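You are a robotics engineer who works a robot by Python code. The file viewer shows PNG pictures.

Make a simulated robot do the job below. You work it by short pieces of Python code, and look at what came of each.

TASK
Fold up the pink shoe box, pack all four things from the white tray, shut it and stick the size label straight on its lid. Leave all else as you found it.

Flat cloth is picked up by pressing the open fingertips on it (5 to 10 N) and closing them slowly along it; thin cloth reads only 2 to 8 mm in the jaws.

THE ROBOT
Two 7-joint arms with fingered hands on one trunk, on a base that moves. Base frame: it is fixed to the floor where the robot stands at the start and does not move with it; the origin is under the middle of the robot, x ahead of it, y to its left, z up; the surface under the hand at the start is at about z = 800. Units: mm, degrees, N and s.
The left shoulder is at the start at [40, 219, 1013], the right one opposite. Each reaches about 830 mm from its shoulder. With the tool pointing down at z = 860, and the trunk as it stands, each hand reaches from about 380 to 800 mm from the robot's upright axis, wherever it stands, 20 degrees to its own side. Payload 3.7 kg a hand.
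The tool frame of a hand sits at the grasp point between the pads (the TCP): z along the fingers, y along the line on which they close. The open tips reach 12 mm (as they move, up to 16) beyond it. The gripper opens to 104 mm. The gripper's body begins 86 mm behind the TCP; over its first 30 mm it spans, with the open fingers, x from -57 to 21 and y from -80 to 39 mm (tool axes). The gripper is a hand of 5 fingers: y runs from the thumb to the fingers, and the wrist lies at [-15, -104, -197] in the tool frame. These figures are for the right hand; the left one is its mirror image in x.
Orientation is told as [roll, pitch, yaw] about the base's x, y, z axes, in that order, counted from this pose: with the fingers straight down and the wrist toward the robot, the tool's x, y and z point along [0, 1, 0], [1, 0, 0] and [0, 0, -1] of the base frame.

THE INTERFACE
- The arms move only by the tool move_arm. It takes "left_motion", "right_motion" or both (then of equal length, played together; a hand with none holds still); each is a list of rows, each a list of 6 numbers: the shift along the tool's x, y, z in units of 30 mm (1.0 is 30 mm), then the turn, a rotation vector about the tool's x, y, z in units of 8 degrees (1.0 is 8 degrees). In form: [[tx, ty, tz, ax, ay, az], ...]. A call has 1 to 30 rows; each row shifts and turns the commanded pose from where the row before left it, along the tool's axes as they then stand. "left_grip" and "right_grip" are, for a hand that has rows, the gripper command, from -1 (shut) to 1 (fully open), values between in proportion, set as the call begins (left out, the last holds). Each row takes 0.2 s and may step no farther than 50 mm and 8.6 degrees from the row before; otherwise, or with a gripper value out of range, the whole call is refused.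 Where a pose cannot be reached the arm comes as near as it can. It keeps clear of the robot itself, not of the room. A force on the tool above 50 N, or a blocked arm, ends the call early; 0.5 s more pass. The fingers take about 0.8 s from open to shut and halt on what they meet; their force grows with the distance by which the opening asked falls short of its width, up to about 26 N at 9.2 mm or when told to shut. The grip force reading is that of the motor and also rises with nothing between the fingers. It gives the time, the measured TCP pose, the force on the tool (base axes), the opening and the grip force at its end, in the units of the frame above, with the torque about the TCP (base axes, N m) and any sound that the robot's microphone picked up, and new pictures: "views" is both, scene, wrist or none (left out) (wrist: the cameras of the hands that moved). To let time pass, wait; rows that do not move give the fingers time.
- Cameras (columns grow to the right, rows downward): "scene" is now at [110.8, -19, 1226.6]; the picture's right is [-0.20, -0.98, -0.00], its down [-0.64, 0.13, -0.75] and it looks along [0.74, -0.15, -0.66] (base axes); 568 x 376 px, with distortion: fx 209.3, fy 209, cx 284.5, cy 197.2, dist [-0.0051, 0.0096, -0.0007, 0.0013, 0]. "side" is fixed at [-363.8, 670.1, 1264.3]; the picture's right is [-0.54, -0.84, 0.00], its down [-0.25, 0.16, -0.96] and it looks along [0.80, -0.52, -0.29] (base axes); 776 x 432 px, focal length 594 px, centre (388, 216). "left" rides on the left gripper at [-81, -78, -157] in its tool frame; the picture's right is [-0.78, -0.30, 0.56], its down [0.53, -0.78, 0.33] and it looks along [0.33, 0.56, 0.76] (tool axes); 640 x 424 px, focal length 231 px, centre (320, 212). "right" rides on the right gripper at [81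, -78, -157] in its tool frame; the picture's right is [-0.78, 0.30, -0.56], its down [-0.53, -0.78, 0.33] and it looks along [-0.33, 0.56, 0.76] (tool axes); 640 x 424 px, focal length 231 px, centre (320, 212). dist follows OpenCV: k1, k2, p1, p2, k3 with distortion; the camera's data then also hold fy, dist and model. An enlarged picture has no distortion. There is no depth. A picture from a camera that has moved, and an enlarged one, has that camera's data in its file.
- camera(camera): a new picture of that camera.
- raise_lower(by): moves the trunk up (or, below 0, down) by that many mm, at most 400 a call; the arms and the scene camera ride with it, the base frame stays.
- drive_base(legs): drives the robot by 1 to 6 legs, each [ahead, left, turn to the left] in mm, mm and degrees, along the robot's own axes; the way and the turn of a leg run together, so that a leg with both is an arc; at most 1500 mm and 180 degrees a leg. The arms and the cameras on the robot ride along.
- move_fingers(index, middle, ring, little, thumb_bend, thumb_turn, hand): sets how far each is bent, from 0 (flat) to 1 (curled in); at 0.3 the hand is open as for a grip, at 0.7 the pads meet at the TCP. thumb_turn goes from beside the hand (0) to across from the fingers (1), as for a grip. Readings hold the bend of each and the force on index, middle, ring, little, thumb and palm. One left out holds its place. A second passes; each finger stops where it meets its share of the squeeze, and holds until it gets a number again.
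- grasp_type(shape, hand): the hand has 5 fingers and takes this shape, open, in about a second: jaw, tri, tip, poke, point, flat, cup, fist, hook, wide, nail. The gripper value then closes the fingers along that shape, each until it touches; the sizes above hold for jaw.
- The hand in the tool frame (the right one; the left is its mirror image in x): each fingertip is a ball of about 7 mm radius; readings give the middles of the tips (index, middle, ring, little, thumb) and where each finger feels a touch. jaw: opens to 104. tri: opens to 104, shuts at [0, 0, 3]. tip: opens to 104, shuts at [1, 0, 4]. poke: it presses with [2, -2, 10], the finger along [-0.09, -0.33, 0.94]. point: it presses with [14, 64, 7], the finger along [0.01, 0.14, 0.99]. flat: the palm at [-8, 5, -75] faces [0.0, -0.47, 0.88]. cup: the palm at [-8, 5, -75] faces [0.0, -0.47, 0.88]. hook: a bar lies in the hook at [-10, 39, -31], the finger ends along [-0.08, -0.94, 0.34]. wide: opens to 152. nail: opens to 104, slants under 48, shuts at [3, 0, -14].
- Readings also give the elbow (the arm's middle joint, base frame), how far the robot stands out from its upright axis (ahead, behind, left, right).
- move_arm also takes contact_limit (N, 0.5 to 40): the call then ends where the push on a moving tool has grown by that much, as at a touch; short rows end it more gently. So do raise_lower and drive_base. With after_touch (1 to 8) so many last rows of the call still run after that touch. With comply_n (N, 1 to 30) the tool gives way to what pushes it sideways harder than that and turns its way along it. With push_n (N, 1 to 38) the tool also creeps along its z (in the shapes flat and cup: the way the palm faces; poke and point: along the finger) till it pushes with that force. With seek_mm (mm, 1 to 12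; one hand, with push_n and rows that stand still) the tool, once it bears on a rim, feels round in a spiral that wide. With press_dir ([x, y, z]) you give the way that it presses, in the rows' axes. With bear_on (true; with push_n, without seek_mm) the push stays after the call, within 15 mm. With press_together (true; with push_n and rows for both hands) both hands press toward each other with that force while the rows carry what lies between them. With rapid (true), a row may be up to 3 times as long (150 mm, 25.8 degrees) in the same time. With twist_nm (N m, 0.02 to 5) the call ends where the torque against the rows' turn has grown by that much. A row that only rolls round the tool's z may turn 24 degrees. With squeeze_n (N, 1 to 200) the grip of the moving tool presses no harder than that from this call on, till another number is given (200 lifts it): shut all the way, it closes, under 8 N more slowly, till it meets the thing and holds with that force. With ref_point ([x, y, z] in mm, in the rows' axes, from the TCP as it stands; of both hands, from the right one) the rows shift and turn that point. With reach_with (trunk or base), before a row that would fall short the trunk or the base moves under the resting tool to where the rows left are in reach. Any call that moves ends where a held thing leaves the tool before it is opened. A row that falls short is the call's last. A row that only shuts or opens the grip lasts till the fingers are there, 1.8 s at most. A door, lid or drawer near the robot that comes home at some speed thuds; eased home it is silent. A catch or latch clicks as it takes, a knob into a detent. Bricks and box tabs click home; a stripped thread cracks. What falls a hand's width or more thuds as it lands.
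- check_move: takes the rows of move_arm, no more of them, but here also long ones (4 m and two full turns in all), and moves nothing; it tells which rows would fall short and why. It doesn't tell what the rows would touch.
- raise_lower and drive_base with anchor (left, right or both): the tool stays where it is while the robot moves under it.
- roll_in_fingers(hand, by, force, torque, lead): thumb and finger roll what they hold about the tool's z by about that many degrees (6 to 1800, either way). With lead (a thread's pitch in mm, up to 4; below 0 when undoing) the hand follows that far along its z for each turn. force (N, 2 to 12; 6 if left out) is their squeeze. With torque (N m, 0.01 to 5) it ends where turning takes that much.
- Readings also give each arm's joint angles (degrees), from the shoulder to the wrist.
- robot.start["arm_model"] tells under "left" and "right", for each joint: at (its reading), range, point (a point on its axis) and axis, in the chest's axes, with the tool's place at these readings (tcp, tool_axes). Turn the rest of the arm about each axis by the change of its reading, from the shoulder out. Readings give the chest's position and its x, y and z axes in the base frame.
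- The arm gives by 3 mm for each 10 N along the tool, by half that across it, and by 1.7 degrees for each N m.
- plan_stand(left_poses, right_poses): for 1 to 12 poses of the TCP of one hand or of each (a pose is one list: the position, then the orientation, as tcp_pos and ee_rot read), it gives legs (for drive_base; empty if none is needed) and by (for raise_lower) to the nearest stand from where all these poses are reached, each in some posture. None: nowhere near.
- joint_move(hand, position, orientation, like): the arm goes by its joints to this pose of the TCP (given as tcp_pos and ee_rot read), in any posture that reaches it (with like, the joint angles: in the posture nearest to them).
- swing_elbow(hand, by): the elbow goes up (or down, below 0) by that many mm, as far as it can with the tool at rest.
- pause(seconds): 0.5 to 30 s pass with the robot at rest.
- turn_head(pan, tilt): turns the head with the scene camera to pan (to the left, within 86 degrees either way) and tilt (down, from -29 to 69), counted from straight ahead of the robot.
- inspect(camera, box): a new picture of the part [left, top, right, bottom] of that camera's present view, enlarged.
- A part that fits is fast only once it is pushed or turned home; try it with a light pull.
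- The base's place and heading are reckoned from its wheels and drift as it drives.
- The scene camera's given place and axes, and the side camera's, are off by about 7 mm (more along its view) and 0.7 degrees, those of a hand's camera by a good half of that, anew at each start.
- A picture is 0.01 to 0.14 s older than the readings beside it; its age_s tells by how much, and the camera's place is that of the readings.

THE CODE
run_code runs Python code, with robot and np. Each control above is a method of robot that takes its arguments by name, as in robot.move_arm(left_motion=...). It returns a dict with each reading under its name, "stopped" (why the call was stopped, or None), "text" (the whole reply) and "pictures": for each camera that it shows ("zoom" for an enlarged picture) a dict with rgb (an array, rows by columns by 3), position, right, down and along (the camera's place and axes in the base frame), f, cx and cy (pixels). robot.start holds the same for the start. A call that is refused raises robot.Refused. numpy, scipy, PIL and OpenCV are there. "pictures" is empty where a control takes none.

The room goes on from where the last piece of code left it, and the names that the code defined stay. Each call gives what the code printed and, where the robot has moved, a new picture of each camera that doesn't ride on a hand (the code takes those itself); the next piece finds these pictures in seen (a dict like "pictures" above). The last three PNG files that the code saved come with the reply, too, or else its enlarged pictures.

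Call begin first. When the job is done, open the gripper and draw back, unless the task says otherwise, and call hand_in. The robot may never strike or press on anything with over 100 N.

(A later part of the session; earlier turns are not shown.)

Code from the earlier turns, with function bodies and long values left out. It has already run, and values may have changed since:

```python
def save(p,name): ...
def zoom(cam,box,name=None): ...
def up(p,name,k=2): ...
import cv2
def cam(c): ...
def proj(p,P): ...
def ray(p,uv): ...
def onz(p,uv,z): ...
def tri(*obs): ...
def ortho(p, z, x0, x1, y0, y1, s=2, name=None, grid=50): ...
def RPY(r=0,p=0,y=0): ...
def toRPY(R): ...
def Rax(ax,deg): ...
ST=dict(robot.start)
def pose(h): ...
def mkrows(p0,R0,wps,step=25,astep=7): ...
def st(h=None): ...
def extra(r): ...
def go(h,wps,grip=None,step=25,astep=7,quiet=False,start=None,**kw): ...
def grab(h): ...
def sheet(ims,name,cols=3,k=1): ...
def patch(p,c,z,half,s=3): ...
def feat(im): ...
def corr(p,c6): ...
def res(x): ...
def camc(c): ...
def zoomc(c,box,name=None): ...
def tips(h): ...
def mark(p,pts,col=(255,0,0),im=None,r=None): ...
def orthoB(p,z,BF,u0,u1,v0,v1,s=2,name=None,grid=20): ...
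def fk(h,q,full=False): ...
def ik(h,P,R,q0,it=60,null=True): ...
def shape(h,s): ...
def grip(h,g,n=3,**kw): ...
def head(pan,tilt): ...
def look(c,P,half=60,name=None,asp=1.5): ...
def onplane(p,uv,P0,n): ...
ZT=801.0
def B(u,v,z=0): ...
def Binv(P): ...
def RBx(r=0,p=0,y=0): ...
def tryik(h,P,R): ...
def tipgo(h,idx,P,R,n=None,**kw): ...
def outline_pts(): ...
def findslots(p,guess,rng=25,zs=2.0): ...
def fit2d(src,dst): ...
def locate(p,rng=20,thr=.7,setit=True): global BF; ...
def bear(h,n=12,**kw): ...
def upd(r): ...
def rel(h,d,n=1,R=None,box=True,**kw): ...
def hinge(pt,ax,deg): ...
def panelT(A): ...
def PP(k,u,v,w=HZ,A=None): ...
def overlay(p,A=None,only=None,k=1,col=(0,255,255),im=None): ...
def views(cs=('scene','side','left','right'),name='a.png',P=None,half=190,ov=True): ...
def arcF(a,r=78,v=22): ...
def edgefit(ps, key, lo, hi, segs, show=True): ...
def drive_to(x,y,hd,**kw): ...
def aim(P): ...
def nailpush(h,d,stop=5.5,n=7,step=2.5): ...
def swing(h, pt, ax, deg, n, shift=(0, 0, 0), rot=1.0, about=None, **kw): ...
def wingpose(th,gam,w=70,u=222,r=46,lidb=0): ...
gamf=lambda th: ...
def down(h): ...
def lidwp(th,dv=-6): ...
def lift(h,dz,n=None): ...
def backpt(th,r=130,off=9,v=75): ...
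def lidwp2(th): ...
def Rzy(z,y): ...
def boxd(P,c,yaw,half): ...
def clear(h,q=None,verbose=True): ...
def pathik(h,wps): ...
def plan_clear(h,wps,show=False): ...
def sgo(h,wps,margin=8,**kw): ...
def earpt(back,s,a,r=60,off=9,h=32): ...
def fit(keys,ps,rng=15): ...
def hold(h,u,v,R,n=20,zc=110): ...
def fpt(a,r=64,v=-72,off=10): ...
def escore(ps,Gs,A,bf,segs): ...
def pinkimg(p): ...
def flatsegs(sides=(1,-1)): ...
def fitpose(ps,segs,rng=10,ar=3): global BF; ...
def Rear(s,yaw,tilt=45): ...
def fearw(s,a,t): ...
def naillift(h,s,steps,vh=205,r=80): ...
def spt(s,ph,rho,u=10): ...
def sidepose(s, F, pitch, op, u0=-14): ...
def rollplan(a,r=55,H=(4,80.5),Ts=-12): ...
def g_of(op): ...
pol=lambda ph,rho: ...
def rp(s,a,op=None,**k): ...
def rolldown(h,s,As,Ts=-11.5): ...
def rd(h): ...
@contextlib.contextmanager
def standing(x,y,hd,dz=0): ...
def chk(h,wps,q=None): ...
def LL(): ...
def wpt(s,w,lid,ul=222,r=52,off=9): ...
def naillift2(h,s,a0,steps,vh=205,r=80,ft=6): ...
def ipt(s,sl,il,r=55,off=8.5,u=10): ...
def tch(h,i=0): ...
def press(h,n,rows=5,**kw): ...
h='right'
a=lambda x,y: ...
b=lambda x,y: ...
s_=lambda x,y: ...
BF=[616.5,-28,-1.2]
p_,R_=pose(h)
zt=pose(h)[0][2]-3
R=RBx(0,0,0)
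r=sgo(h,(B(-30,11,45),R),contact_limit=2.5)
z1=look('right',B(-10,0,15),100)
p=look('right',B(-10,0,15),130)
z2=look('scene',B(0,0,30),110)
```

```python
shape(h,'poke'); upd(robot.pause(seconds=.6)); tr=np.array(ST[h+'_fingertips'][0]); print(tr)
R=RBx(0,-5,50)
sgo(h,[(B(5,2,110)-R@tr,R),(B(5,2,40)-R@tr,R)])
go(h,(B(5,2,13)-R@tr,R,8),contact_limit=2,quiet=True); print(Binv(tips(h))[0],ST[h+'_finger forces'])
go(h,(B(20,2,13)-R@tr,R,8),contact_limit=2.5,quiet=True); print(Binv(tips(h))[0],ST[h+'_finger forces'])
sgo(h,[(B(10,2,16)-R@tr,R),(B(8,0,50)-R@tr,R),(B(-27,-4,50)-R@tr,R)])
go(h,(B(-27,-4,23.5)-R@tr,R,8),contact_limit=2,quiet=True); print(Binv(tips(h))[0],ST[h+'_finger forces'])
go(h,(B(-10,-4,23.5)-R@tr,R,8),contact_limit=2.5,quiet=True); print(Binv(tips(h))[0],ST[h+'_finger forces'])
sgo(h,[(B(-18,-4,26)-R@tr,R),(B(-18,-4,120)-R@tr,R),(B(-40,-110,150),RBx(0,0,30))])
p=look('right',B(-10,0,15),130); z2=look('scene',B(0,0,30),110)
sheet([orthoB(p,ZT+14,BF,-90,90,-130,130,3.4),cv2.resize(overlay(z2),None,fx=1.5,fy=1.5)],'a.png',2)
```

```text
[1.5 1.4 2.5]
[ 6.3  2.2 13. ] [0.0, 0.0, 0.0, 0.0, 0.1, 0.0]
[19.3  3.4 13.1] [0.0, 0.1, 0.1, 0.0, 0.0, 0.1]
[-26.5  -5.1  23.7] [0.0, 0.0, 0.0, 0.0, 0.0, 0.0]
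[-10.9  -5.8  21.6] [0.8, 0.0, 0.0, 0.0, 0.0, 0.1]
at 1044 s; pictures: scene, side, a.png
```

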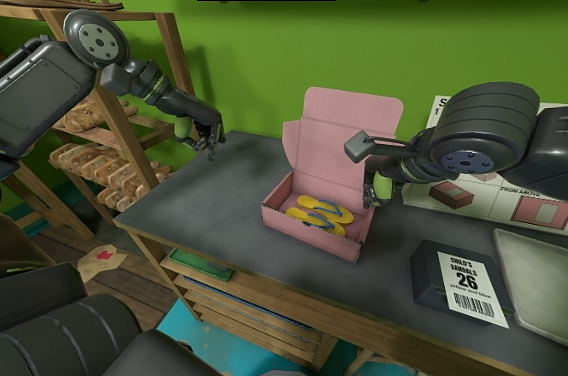

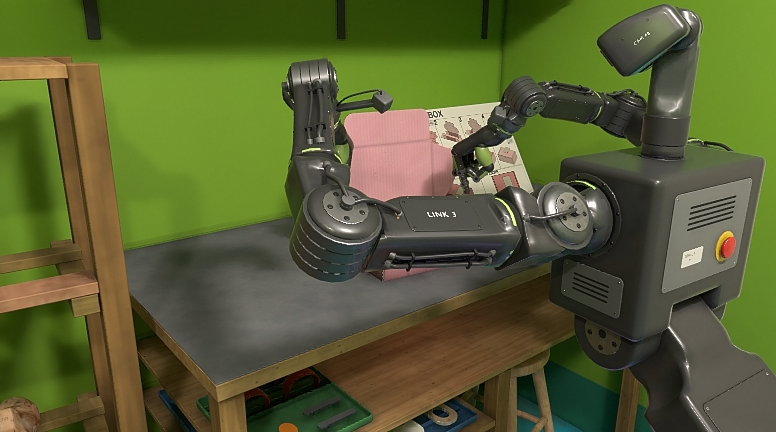

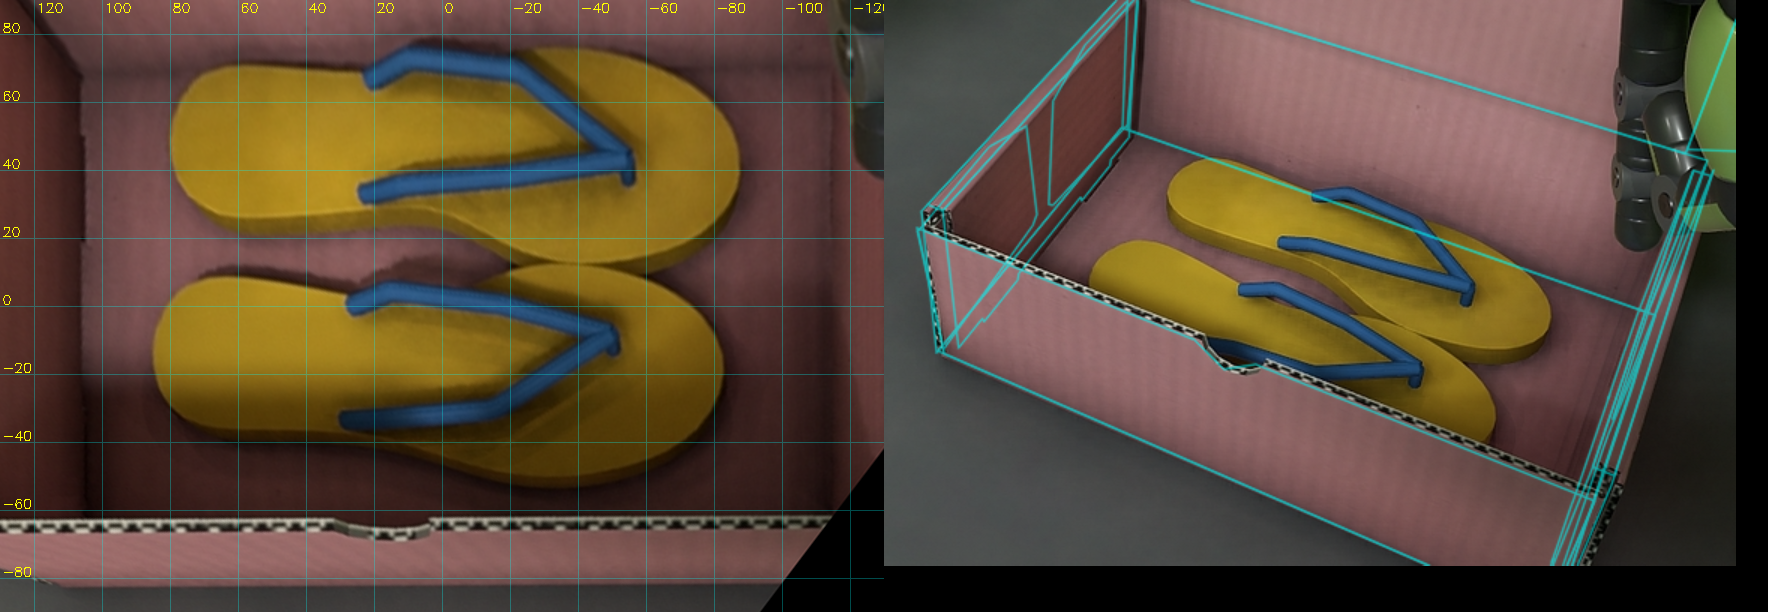

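```python
shape(h,'jaw'); shape(h,'tri'); grip(h,g_of(96),3); print(ST[h+'_fingertips'])
R=RPY(0,0,-2.5)
sgo(h,[(np.array([600,-400,960.]),RPY(0,0,10)),(np.array([700,-660,920.]),R),(np.array([710.5,-670,850.]),R)]); clear(h); st(h)
aim([700,-660,815])
z1=look('right',[700,-670,811],70)
o=ortho(z1,811,560,790,-730,-620,3.6,grid=20)
T_=tips(h)[[0,1,4]].copy(); T_[:,2]=811; print(tips(h)[[0,1,4]])
z2=look('scene',[700,-670,825],70)
sheet([mark(z1,T_,r=7),mark(z2,T_,r=7),o],'a.png',3)
```

```text
[[9.0, 54.6, 4.0], [-9.0, 54.7, 3.7], [-25.2, -7.7, -55.0], [-37.4, -7.9, -60.3], [0.6, -56.5, 3.3]]
right clear [(63, 'fore', 'rwall'), (70, 'wrist', 'rwall'), (97, 'upper', 'rwall')] elbow [ 313. -670. 1013.]
R [ 709.8 -672.2  852.9] [-0.3 -0.1 -2.4] F [-0.3 -0.2 -0.7] op 93.7 ff [0.  0.  0.  0.  0.  0.1] J [ 88  69 -80  71  83 -61   5]
[[ 764.6 -665.7  848.9]
 [ 764.  -683.7  849.3]
 [ 653.4 -669.5  850.7]]
at 1055 s; pictures: scene, side, a.png
```

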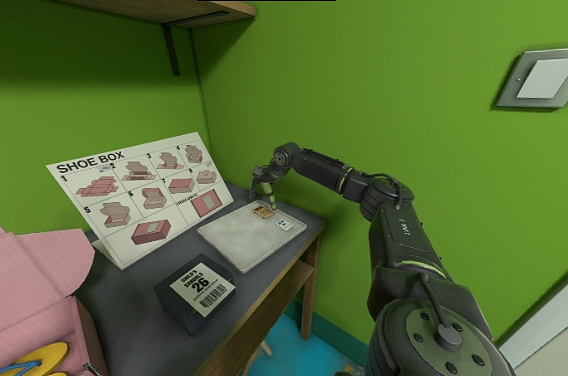

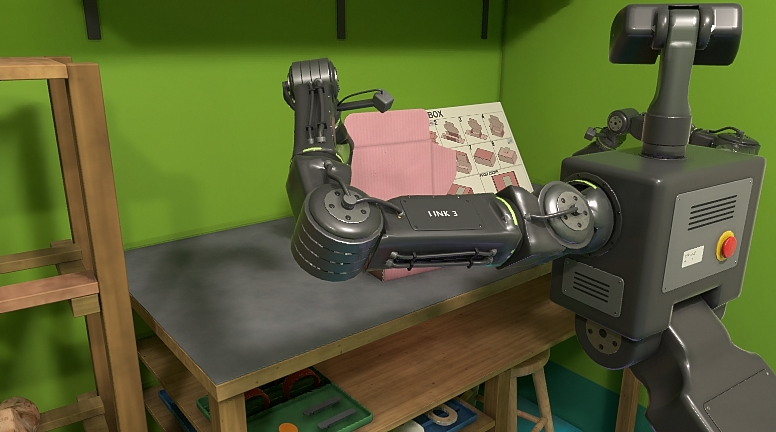

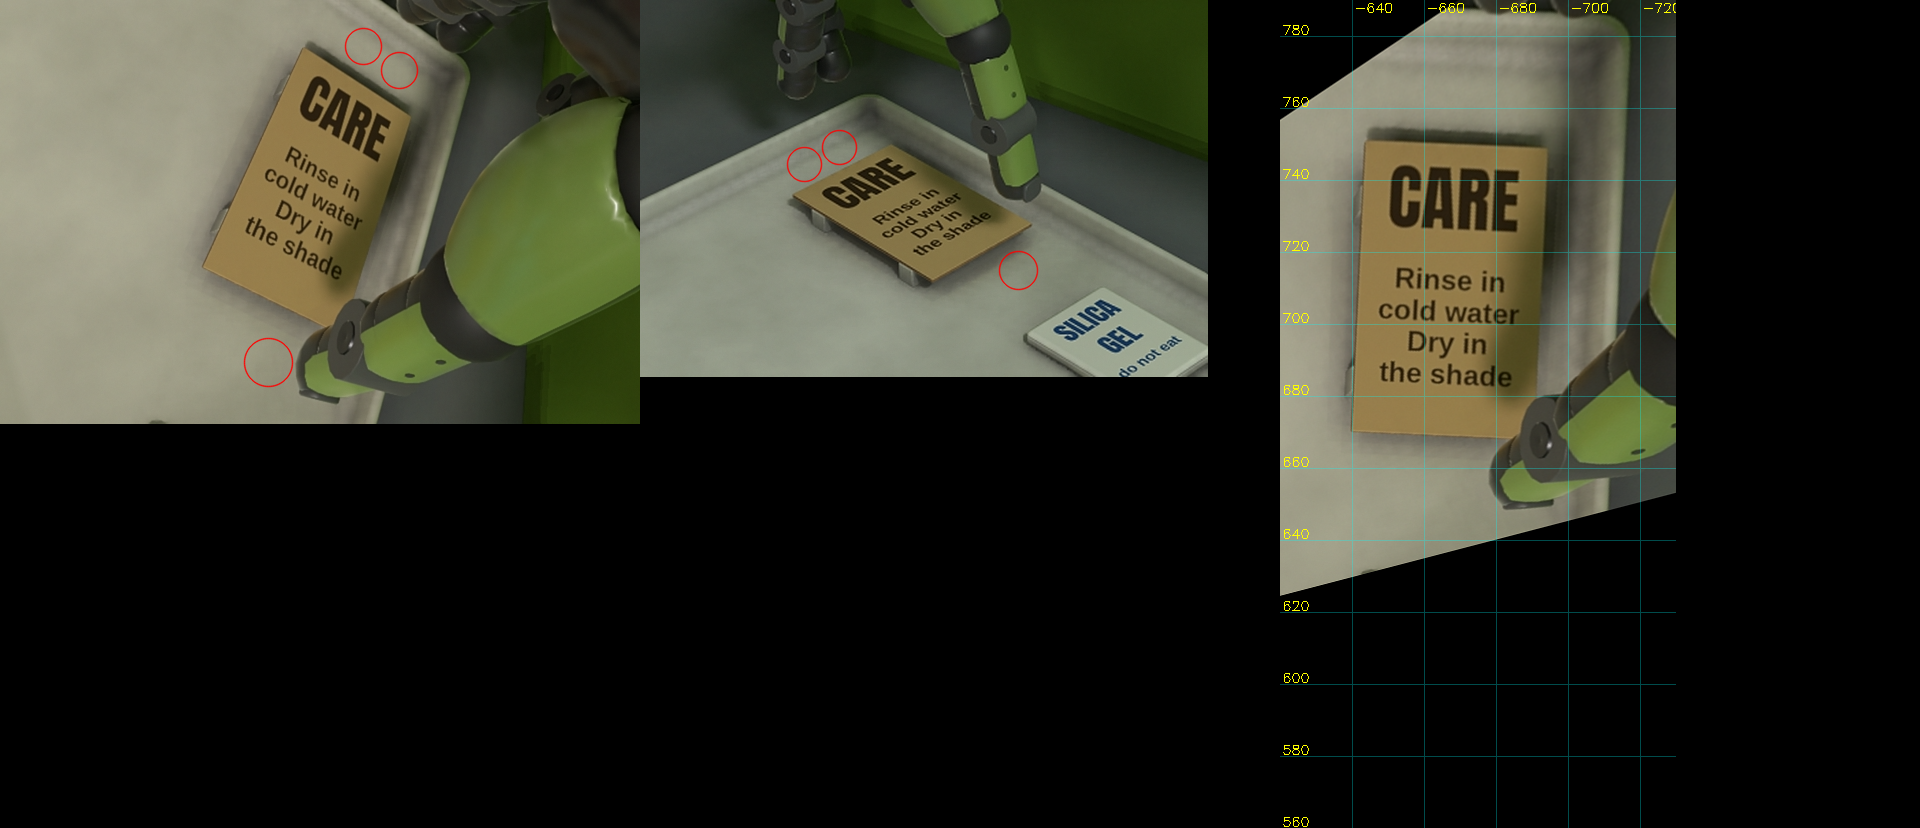

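```python
go(h,[(np.array([710,-667.5,830.]),R,2),(np.array([710,-667.5,813]),R,8)],contact_limit=2,quiet=True); print(tips(h)[[0,1,4]],ST[h+'_force'],ST[h+'_finger forces'],ST[h+'_touch'])
assert tips(h)[0][2]<813
grip(h,g_of(60),6,squeeze_n=5); print(tips(h)[[0,1,4]],ST[h+'_opening'],ST[h+'_force'],ST[h+'_finger forces'],ST[h+'_touch'])
p_,R_=pose(h); go(h,(p_+[0,0,25],R,5),quiet=True); print(ST[h+'_opening'],ST[h+'_force'],ST[h+'_finger forces'])
z1=look('right',[700,-670,830],70); z2=look('scene',[700,-670,825],60)
sheet([z1,z2],'a.png',2,k=1.4)
```

```text
>> stopped in row 10 (right hand): the force on the tool changed by as much as was asked; the commanded pose now lies on the row's line, as far along as the tool got
[[ 765.  -659.8  810.5]
 [ 764.5 -676.6  811.1]
 [ 654.1 -664.   811.7]] [-0.1, 0.3, 0.5] [0.0, 0.7, 0.0, 0.1, 0.0, 0.0] [None, [-11.9, 57.3, 12.2], None, None, None]
[[ 756.6 -659.5  810.5]
 [ 755.5 -676.3  810.9]
 [ 665.7 -663.9  811.2]] 75.1 [-0.3, -0.2, 1.4] [2.2, 3.3, 0.0, 0.1, 4.7, 0.1] [[9.2, 40.9, 1.4], [-9.7, 42.5, 5.5], None, None, [-0.4, -38.5, 2.6]]
66.2 [0.7, 0.0, -0.2] [4.6, 0.3, 0.1, 0.1, 4.9, 0.0]
at 1061 s; pictures: scene, side, a.png
```

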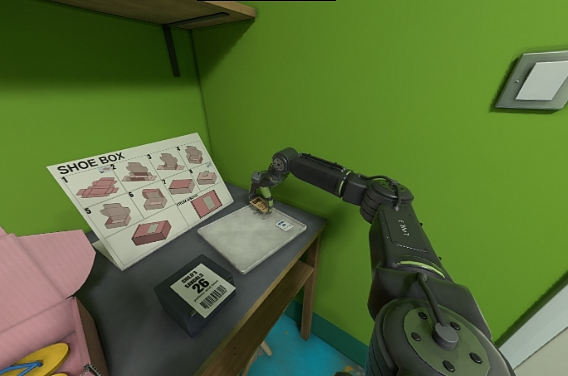

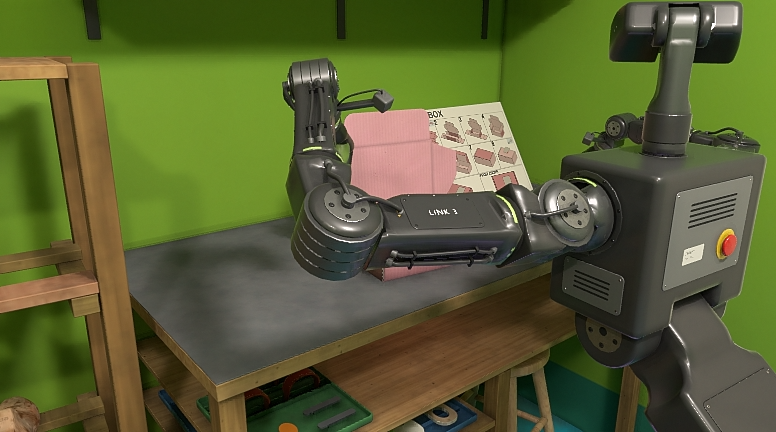

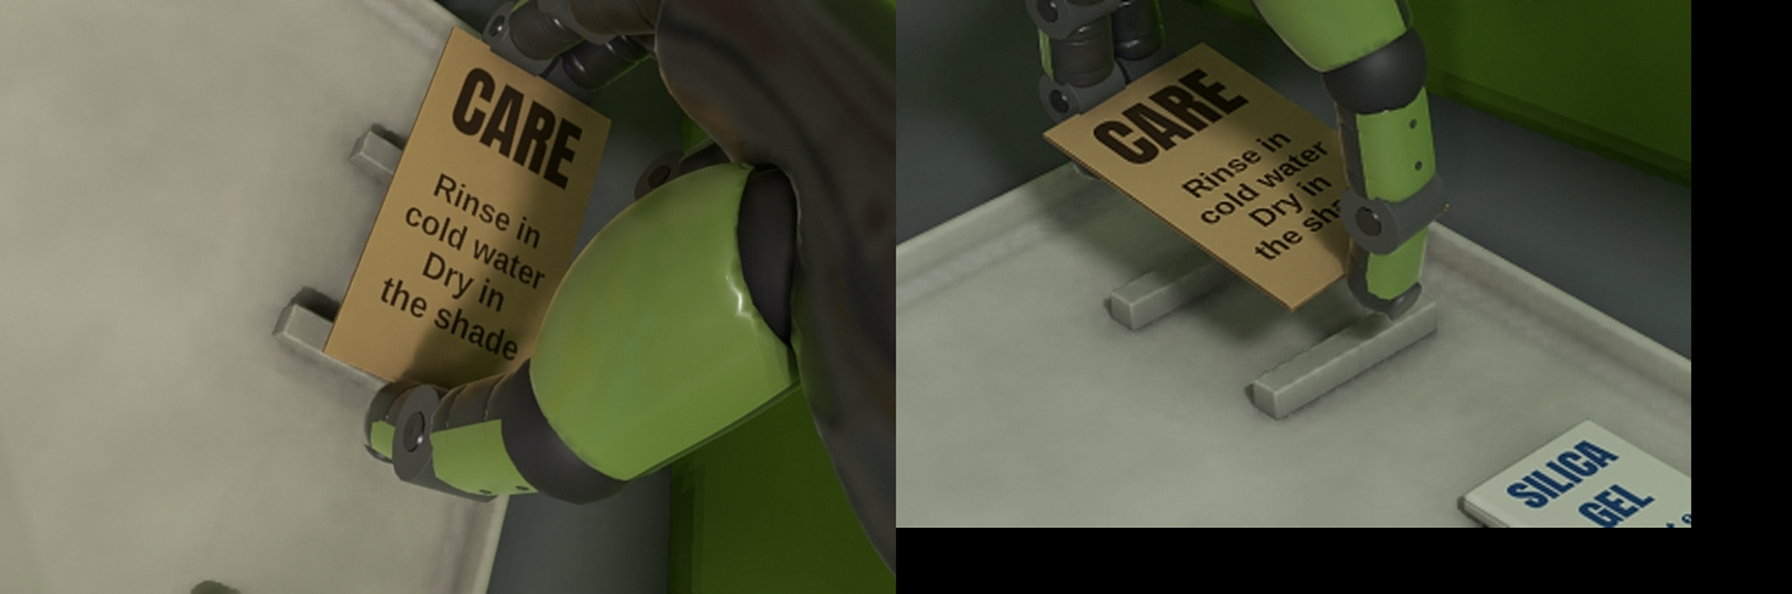

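```python
for i in range(3):
    r=upd(robot.pause(seconds=1.5)); extra(r); print(ST[h+'_opening'],ST[h+'_finger forces'],ST[h+'_touch'])
z1=look('right',[700,-670,830],70); z2=look('scene',[700,-670,825],60)
sheet([z1,z2],'a.png',2,k=1.4)
```

```text
66.2 [4.7, 0.3, 0.0, 0.1, 4.9, 0.0] [[8.9, 42.8, -10.4], None, None, None, [0.3, -35.5, 1.1]]
66.2 [4.4, 0.4, 0.1, 0.0, 4.9, 0.0] [[8.6, 43.2, -10.4], None, None, None, [0.3, -36.1, 1.2]]
66.2 [4.5, 0.3, 0.1, 0.0, 4.9, 0.0] [[9.8, 43.0, -10.2], None, None, None, [0.3, -35.5, 0.5]]
at 1066 s; pictures: scene, side, a.png
```

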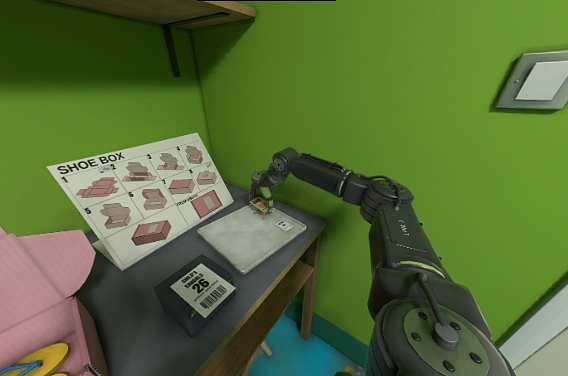

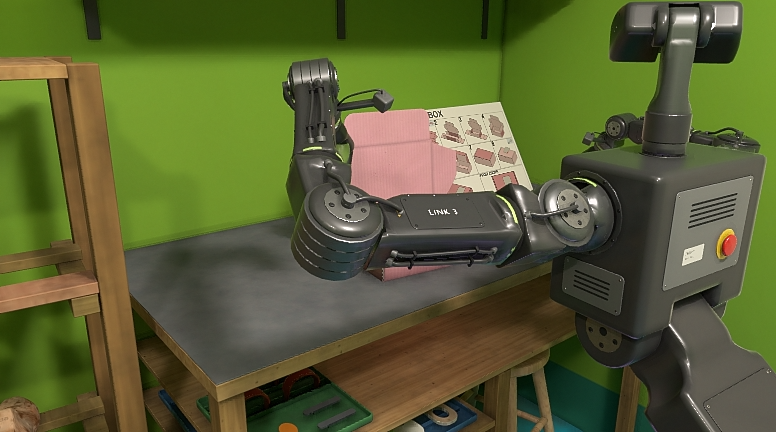

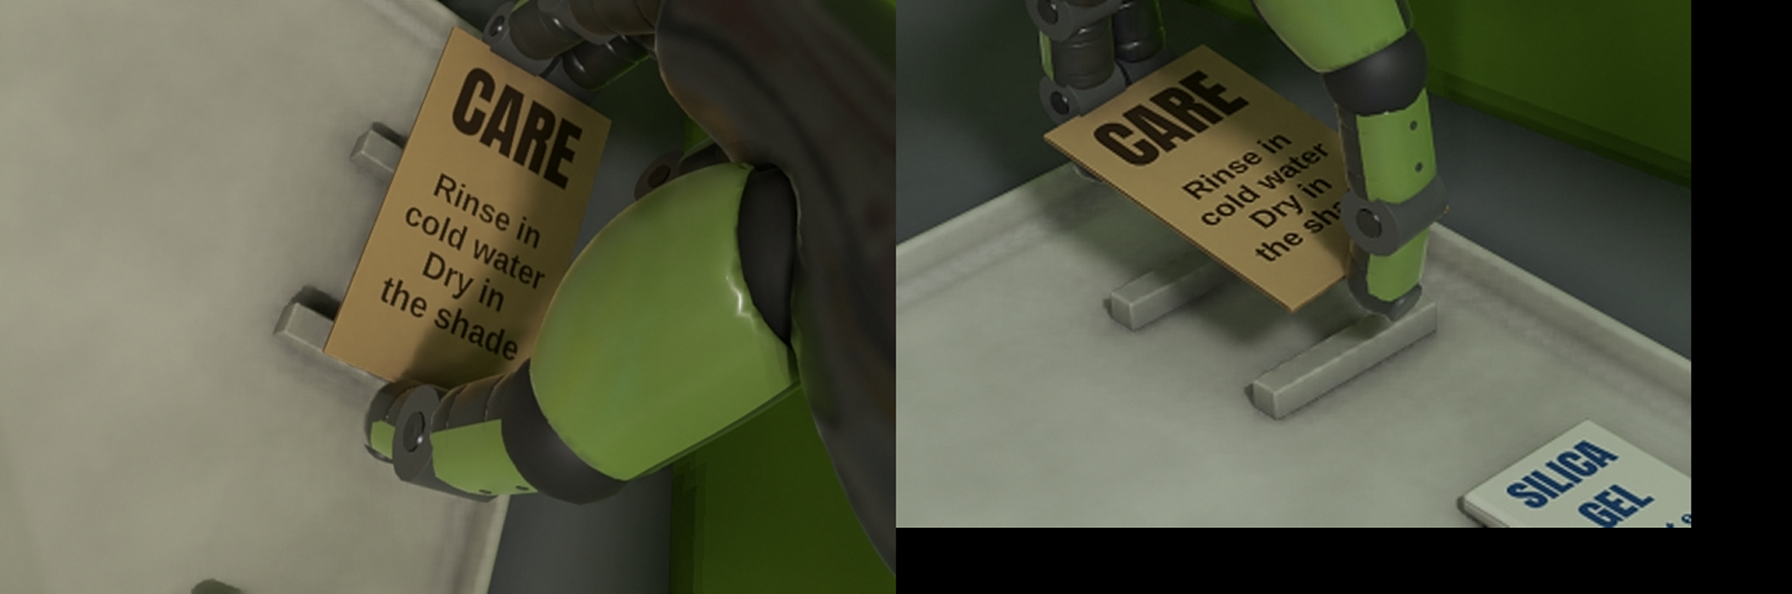

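```python
R2=RBx(0,0,0)
r=sgo(h,[(np.array([690,-640,880.]),R),(np.array([650,-470,925.]),R),(np.array([610,-300,930.]),R),(B(0,0,128),R2),(B(4,54,125),R2)],step=15); print(ST[h+'_opening'],ST[h+'_finger forces'])
aim(B(0,30,40))
if not r['stopped']:
    sgo(h,(B(4,54,50),R2),contact_limit=2.5)
    go(h,(B(4,54,23),R2,10),contact_limit=2,quiet=True); print(Binv(tips(h))[[0,1,4]],ST[h+'_force'],ST[h+'_finger forces'])
z1=look('right',B(0,40,15),90); z2=look('left',B(0,40,25),90)
sheet([z1,z2],'a.png',2,k=1.4)
```

```text
67.4 [4.9, 0.2, 0.1, 0.0, 4.9, 0.0]
[[ 46.2  64.7  20.6]
 [ 42.   47.6  21.2]
 [-40.8  55.3  22.1]] [-0.1, 0.2, 0.8] [4.8, 0.2, 0.0, 0.0, 5.0, 0.0]
at 1086 s; pictures: scene, side, a.png
```

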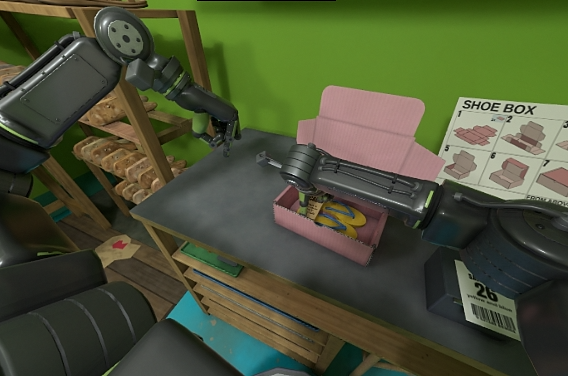

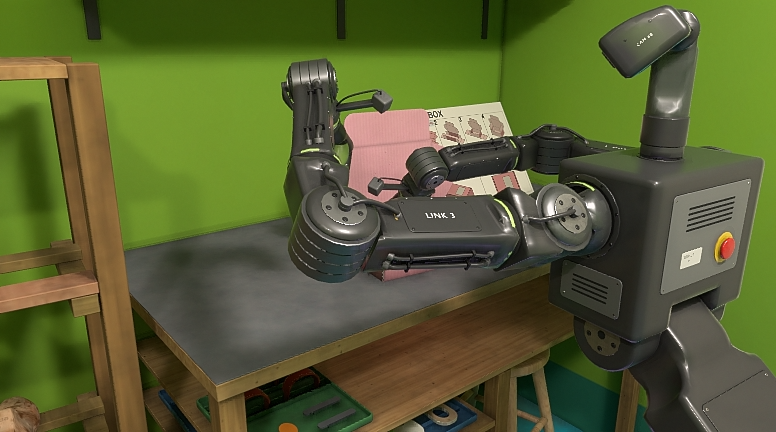

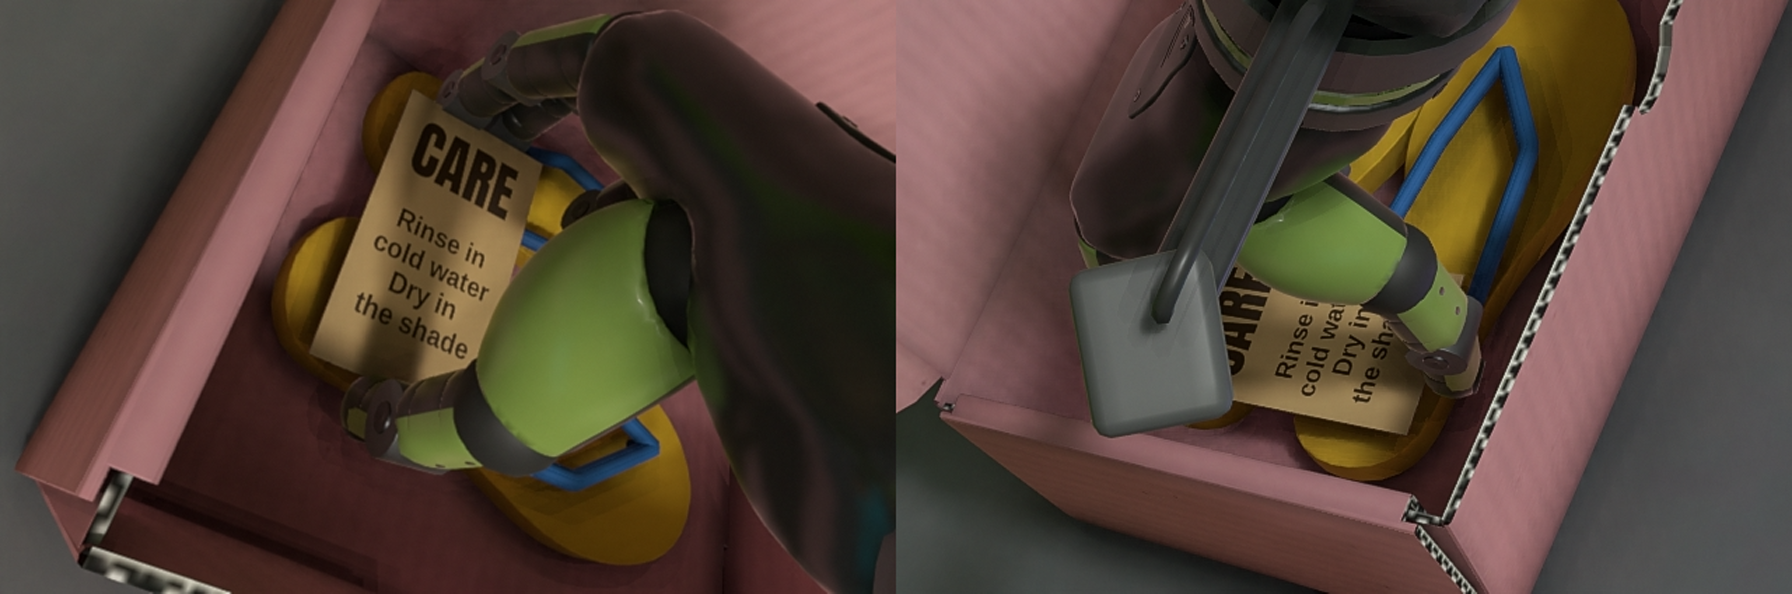

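```python
go(h,(B(4,55,25),R2,2),quiet=True)
for op in (72,80,88,96): grip(h,g_of(op),2,squeeze_n=200); print(op,ST[h+'_finger forces'])
go(h,[(B(2,55,60),R2,5),(B(-5,50,130),R2)],quiet=True)
sgo(h,(B(-50,-100,150),RBx(0,0,30)),grip=g_of(70))
p=look('right',B(-10,0,15),130); z2=look('scene',B(0,0,30),110)
sheet([orthoB(p,ZT+14,BF,-90,90,-130,130,3.4),cv2.resize(z2['rgb'],None,fx=1.5,fy=1.5)],'a.png',2)
```

```text
72 [0.0, 0.1, 0.0, 0.0, 0.0, 0.1]
80 [0.1, 0.1, 0.0, 0.0, 0.1, 0.1]
88 [0.1, 0.1, 0.0, 0.0, 0.0, 0.0]
96 [0.0, 0.1, 0.1, 0.0, 0.1, 0.1]
at 1094 s; pictures: scene, side, a.png
```

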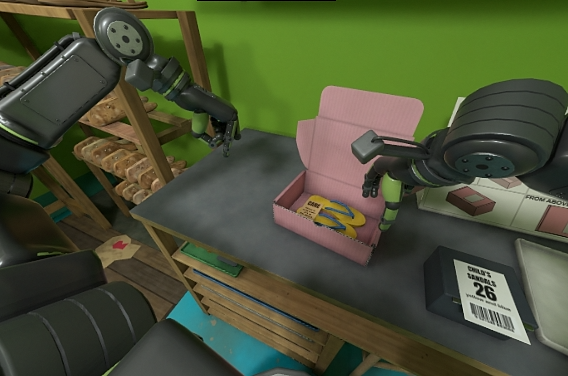

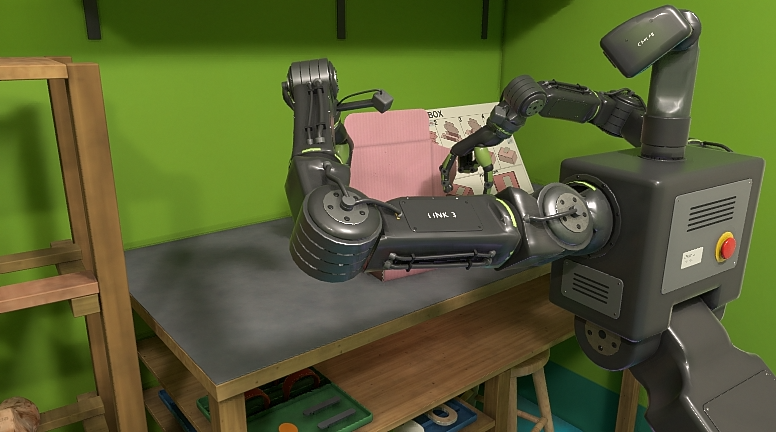

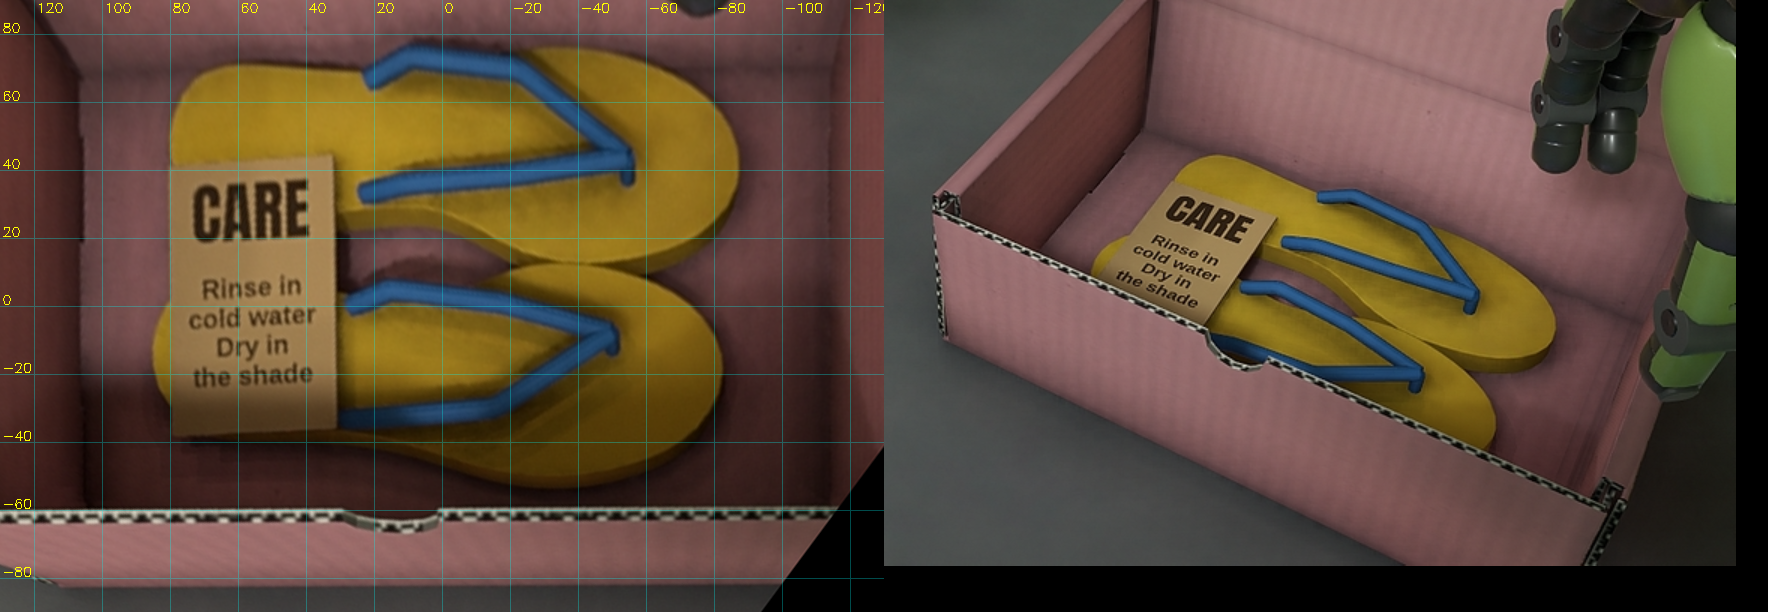

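```python
R=RPY(0,0,-2.5)
sgo(h,[(np.array([590,-400,950.]),RPY(0,0,10)),(np.array([604,-650,900.]),R),(np.array([604,-663,845.]),R)],grip=g_of(66)); clear(h); st(h)
aim([620,-640,815])
z1=look('right',[602,-663,808],55)
o=ortho(z1,808,540,660,-730,-600,3.6,grid=20)
T_=tips(h)[[0,1,4]].copy(); T_[:,2]=811; print(tips(h)[[0,1,4]])
z2=look('scene',[602,-663,820],55)
sheet([mark(z1,T_,r=7),mark(z2,T_,r=7),o],'a.png',3)
```

```text
right clear [(80, 'upper', 'rwall'), (81, 'fore', 'rwall'), (88, 'wrist', 'rwall')] elbow [ 205. -698. 1013.]
R [ 602.6 -663.9  844.3] [ 0.   0.2 -2.7] F [-0.2  0.8 -0.3] op 68.2 ff [0.1 0.  0.  0.  0.  0.1] J [ 87  89 -81  98  83 -60  13]
[[ 642.7 -657.   840.2]
 [ 643.1 -673.6  840.3]
 [ 561.8 -661.8  840.7]]
at 1102 s; pictures: scene, side, a.png
```

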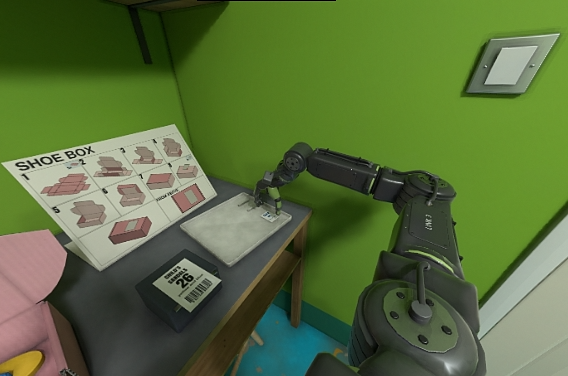

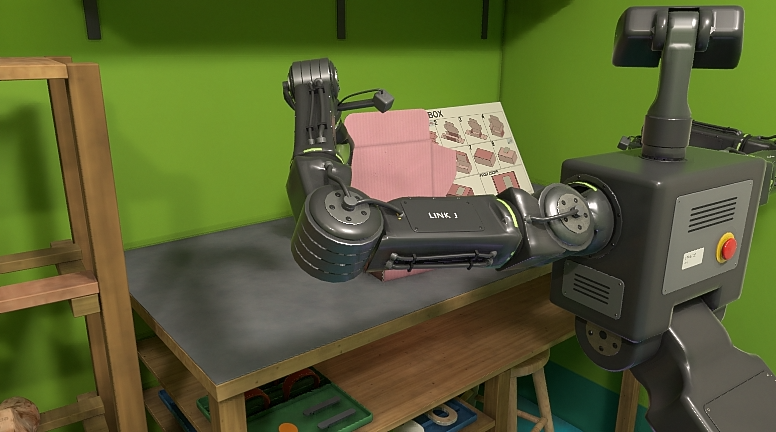

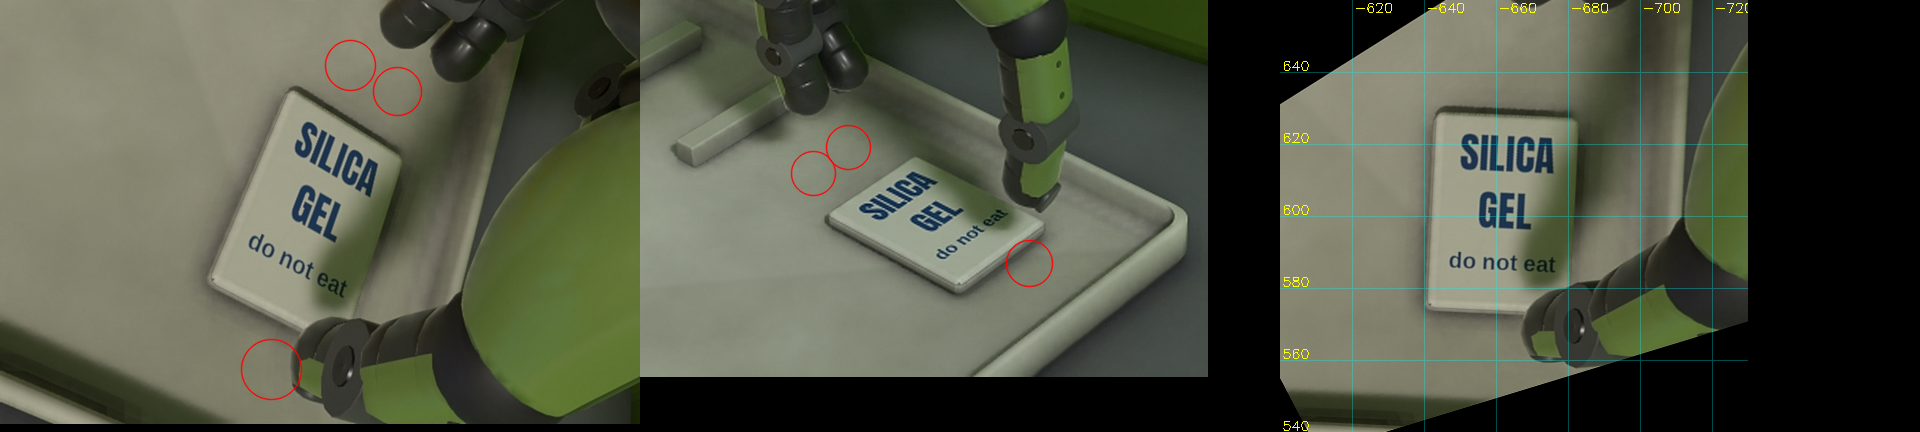

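```python
go(h,[(np.array([601.5,-661.5,828.]),R,2),(np.array([601.5,-661.5,812.5]),R,8)],contact_limit=2,quiet=True); print(tips(h)[[0,1,4]],ST[h+'_force'],ST[h+'_finger forces'],ST[h+'_touch'])
assert tips(h)[0][2]<813
grip(h,g_of(35),6,squeeze_n=5,push_n=2); print(tips(h)[[0,1,4]],ST[h+'_opening'],ST[h+'_force'],ST[h+'_finger forces'],ST[h+'_touch'])
p_,R_=pose(h); go(h,(p_+[0,0,14],R,5),quiet=True); print(tips(h)[[0,1,4]],ST[h+'_opening'],ST[h+'_force'],ST[h+'_finger forces'],ST[h+'_touch'])
z1=look('right',[602,-663,815],50); z2=look('scene',[602,-663,820],50)
sheet([z1,z2],'a.png',2,k=1.4)
```

```text
>> stopped in row 10 (right hand): the force on the tool changed by as much as was asked; the commanded pose now lies on the row's line, as far along as the tool got
[[ 641.5 -654.3  811.7]
 [ 641.3 -671.7  812.3]
 [ 560.6 -659.1  812.2]] [0.5, 0.6, 0.2] [0.0, 0.4, 0.0, 0.0, 0.0, 0.1] [None, [-13.5, 40.2, 12.1], None, None, None]
[[ 632.9 -653.4  812.9]
 [ 632.3 -670.5  813.5]
 [ 569.5 -659.3  814.7]] 47.1 [1.0, 0.3, 2.7] [2.1, 2.0, 0.0, 0.0, 4.3, 0.1] [[8.7, 25.2, 5.4], [-8.8, 24.9, 6.3], None, None, [-1.0, -27.9, 7.3]]
[[ 624.8 -653.3  825.5]
 [ 626.7 -670.9  825.3]
 [ 572.6 -660.2  826.8]] 36.9 [-0.3, 0.1, 0.4] [0.1, 2.5, 0.0, 0.0, 2.3, 0.1] [None, [-2.9, 24.6, 11.7], None, None, [-5.8, -28.6, 11.1]]
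at 1108 s; pictures: scene, side, a.png
```

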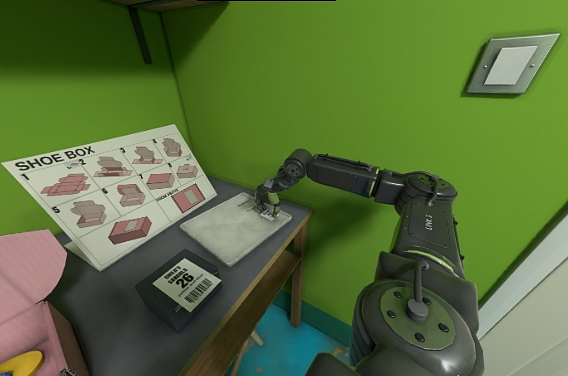

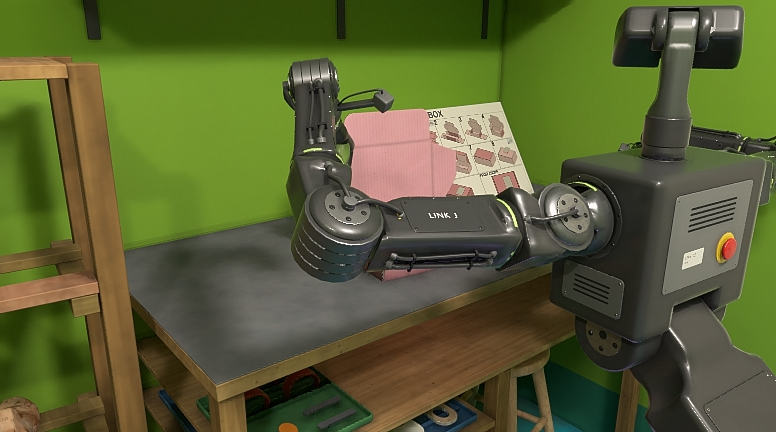

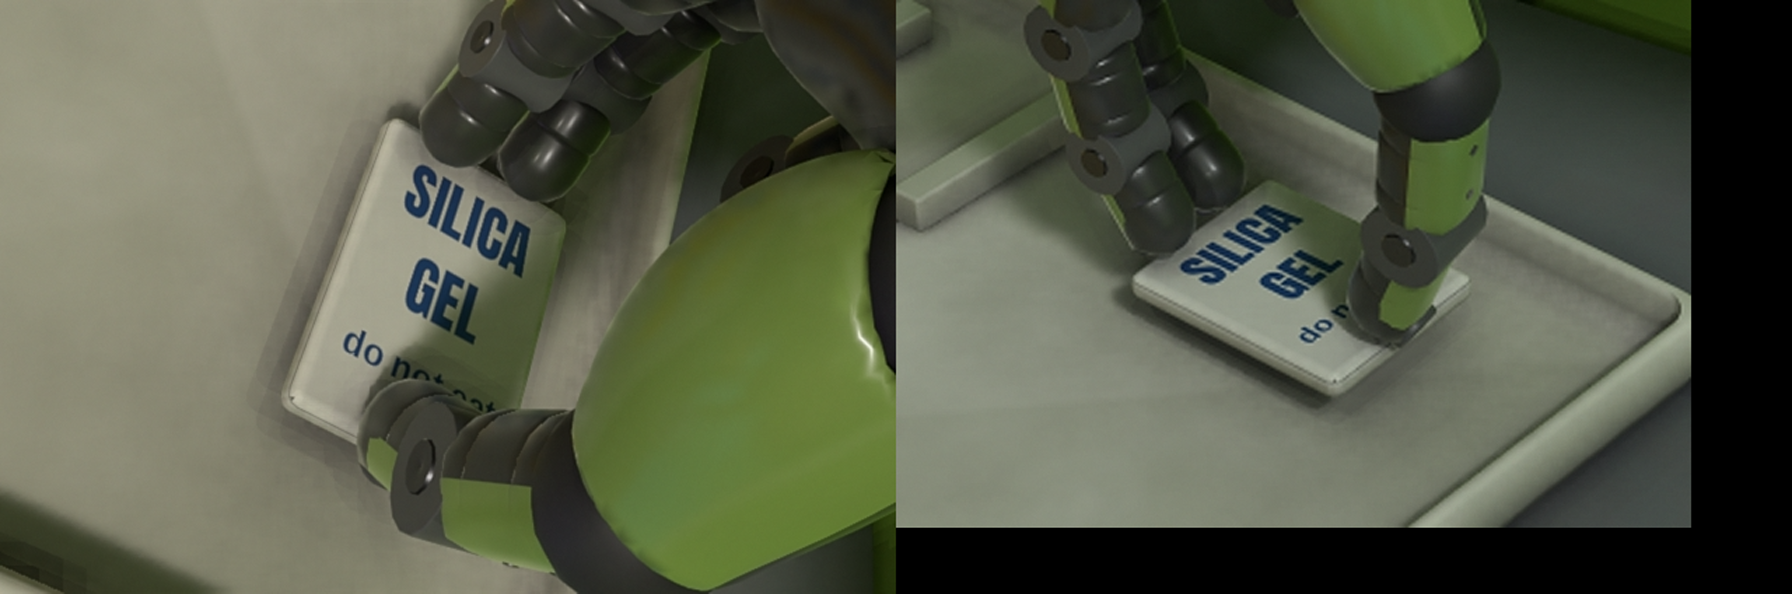

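```python
p_,R_=pose(h)
r=go(h,(np.array([640,-560,p_[2]-2]),R,14),quiet=True); print(ST[h+'_finger forces'])
go(h,(np.array([640,-560,819]),R,5),contact_limit=2,quiet=True); print(tips(h)[[0,1,4]],ST[h+'_finger forces'])
grip(h,g_of(66),3,squeeze_n=200)
sgo(h,(np.array([640,-560,880]),R))
shape(h,'nail'); grip(h,g_of(50),3); print(ST[h+'_fingertips'],ST[h+'_opening'])
R=RPY(0,0,87); sgo(h,(np.array([640,-560,850]),R)); clear(h)
z1=look('right',[640,-560,808],60)
o=ortho(z1,808,580,700,-620,-500,3.6,grid=20)
z2=look('scene',[640,-560,820],60); o2=ortho(z2,808,580,700,-620,-500,3.6,grid=20)
sheet([z1,o,z2,o2],'a.png',2)
```

```text
[0.1, 2.3, 0.0, 0.0, 2.3, 0.0]
  >> stopped in row 5 (right hand): the force on the tool changed by as much as was asked; the commanded pose now lies on the row's line, as far along as the tool got
[[ 661.7 -550.8  817.6]
 [ 661.7 -567.8  818.2]
 [ 619.5 -557.3  820.1]] [0.1, 0.1, 0.0, 0.0, 0.0, 0.1]
[[0.8, 32.0, -13.1], [-9.1, -3.9, -48.7], [-25.2, -7.6, -55.3], [-37.4, -8.3, -61.8], [-0.9, -33.0, -12.7]] 50.3
right clear [(74, 'fore', 'rwall'), (81, 'wrist', 'rwall'), (112, 'wrist', 'table')] elbow [ 358. -644.  998.]
at 1121 s; pictures: scene, side, a.png
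```

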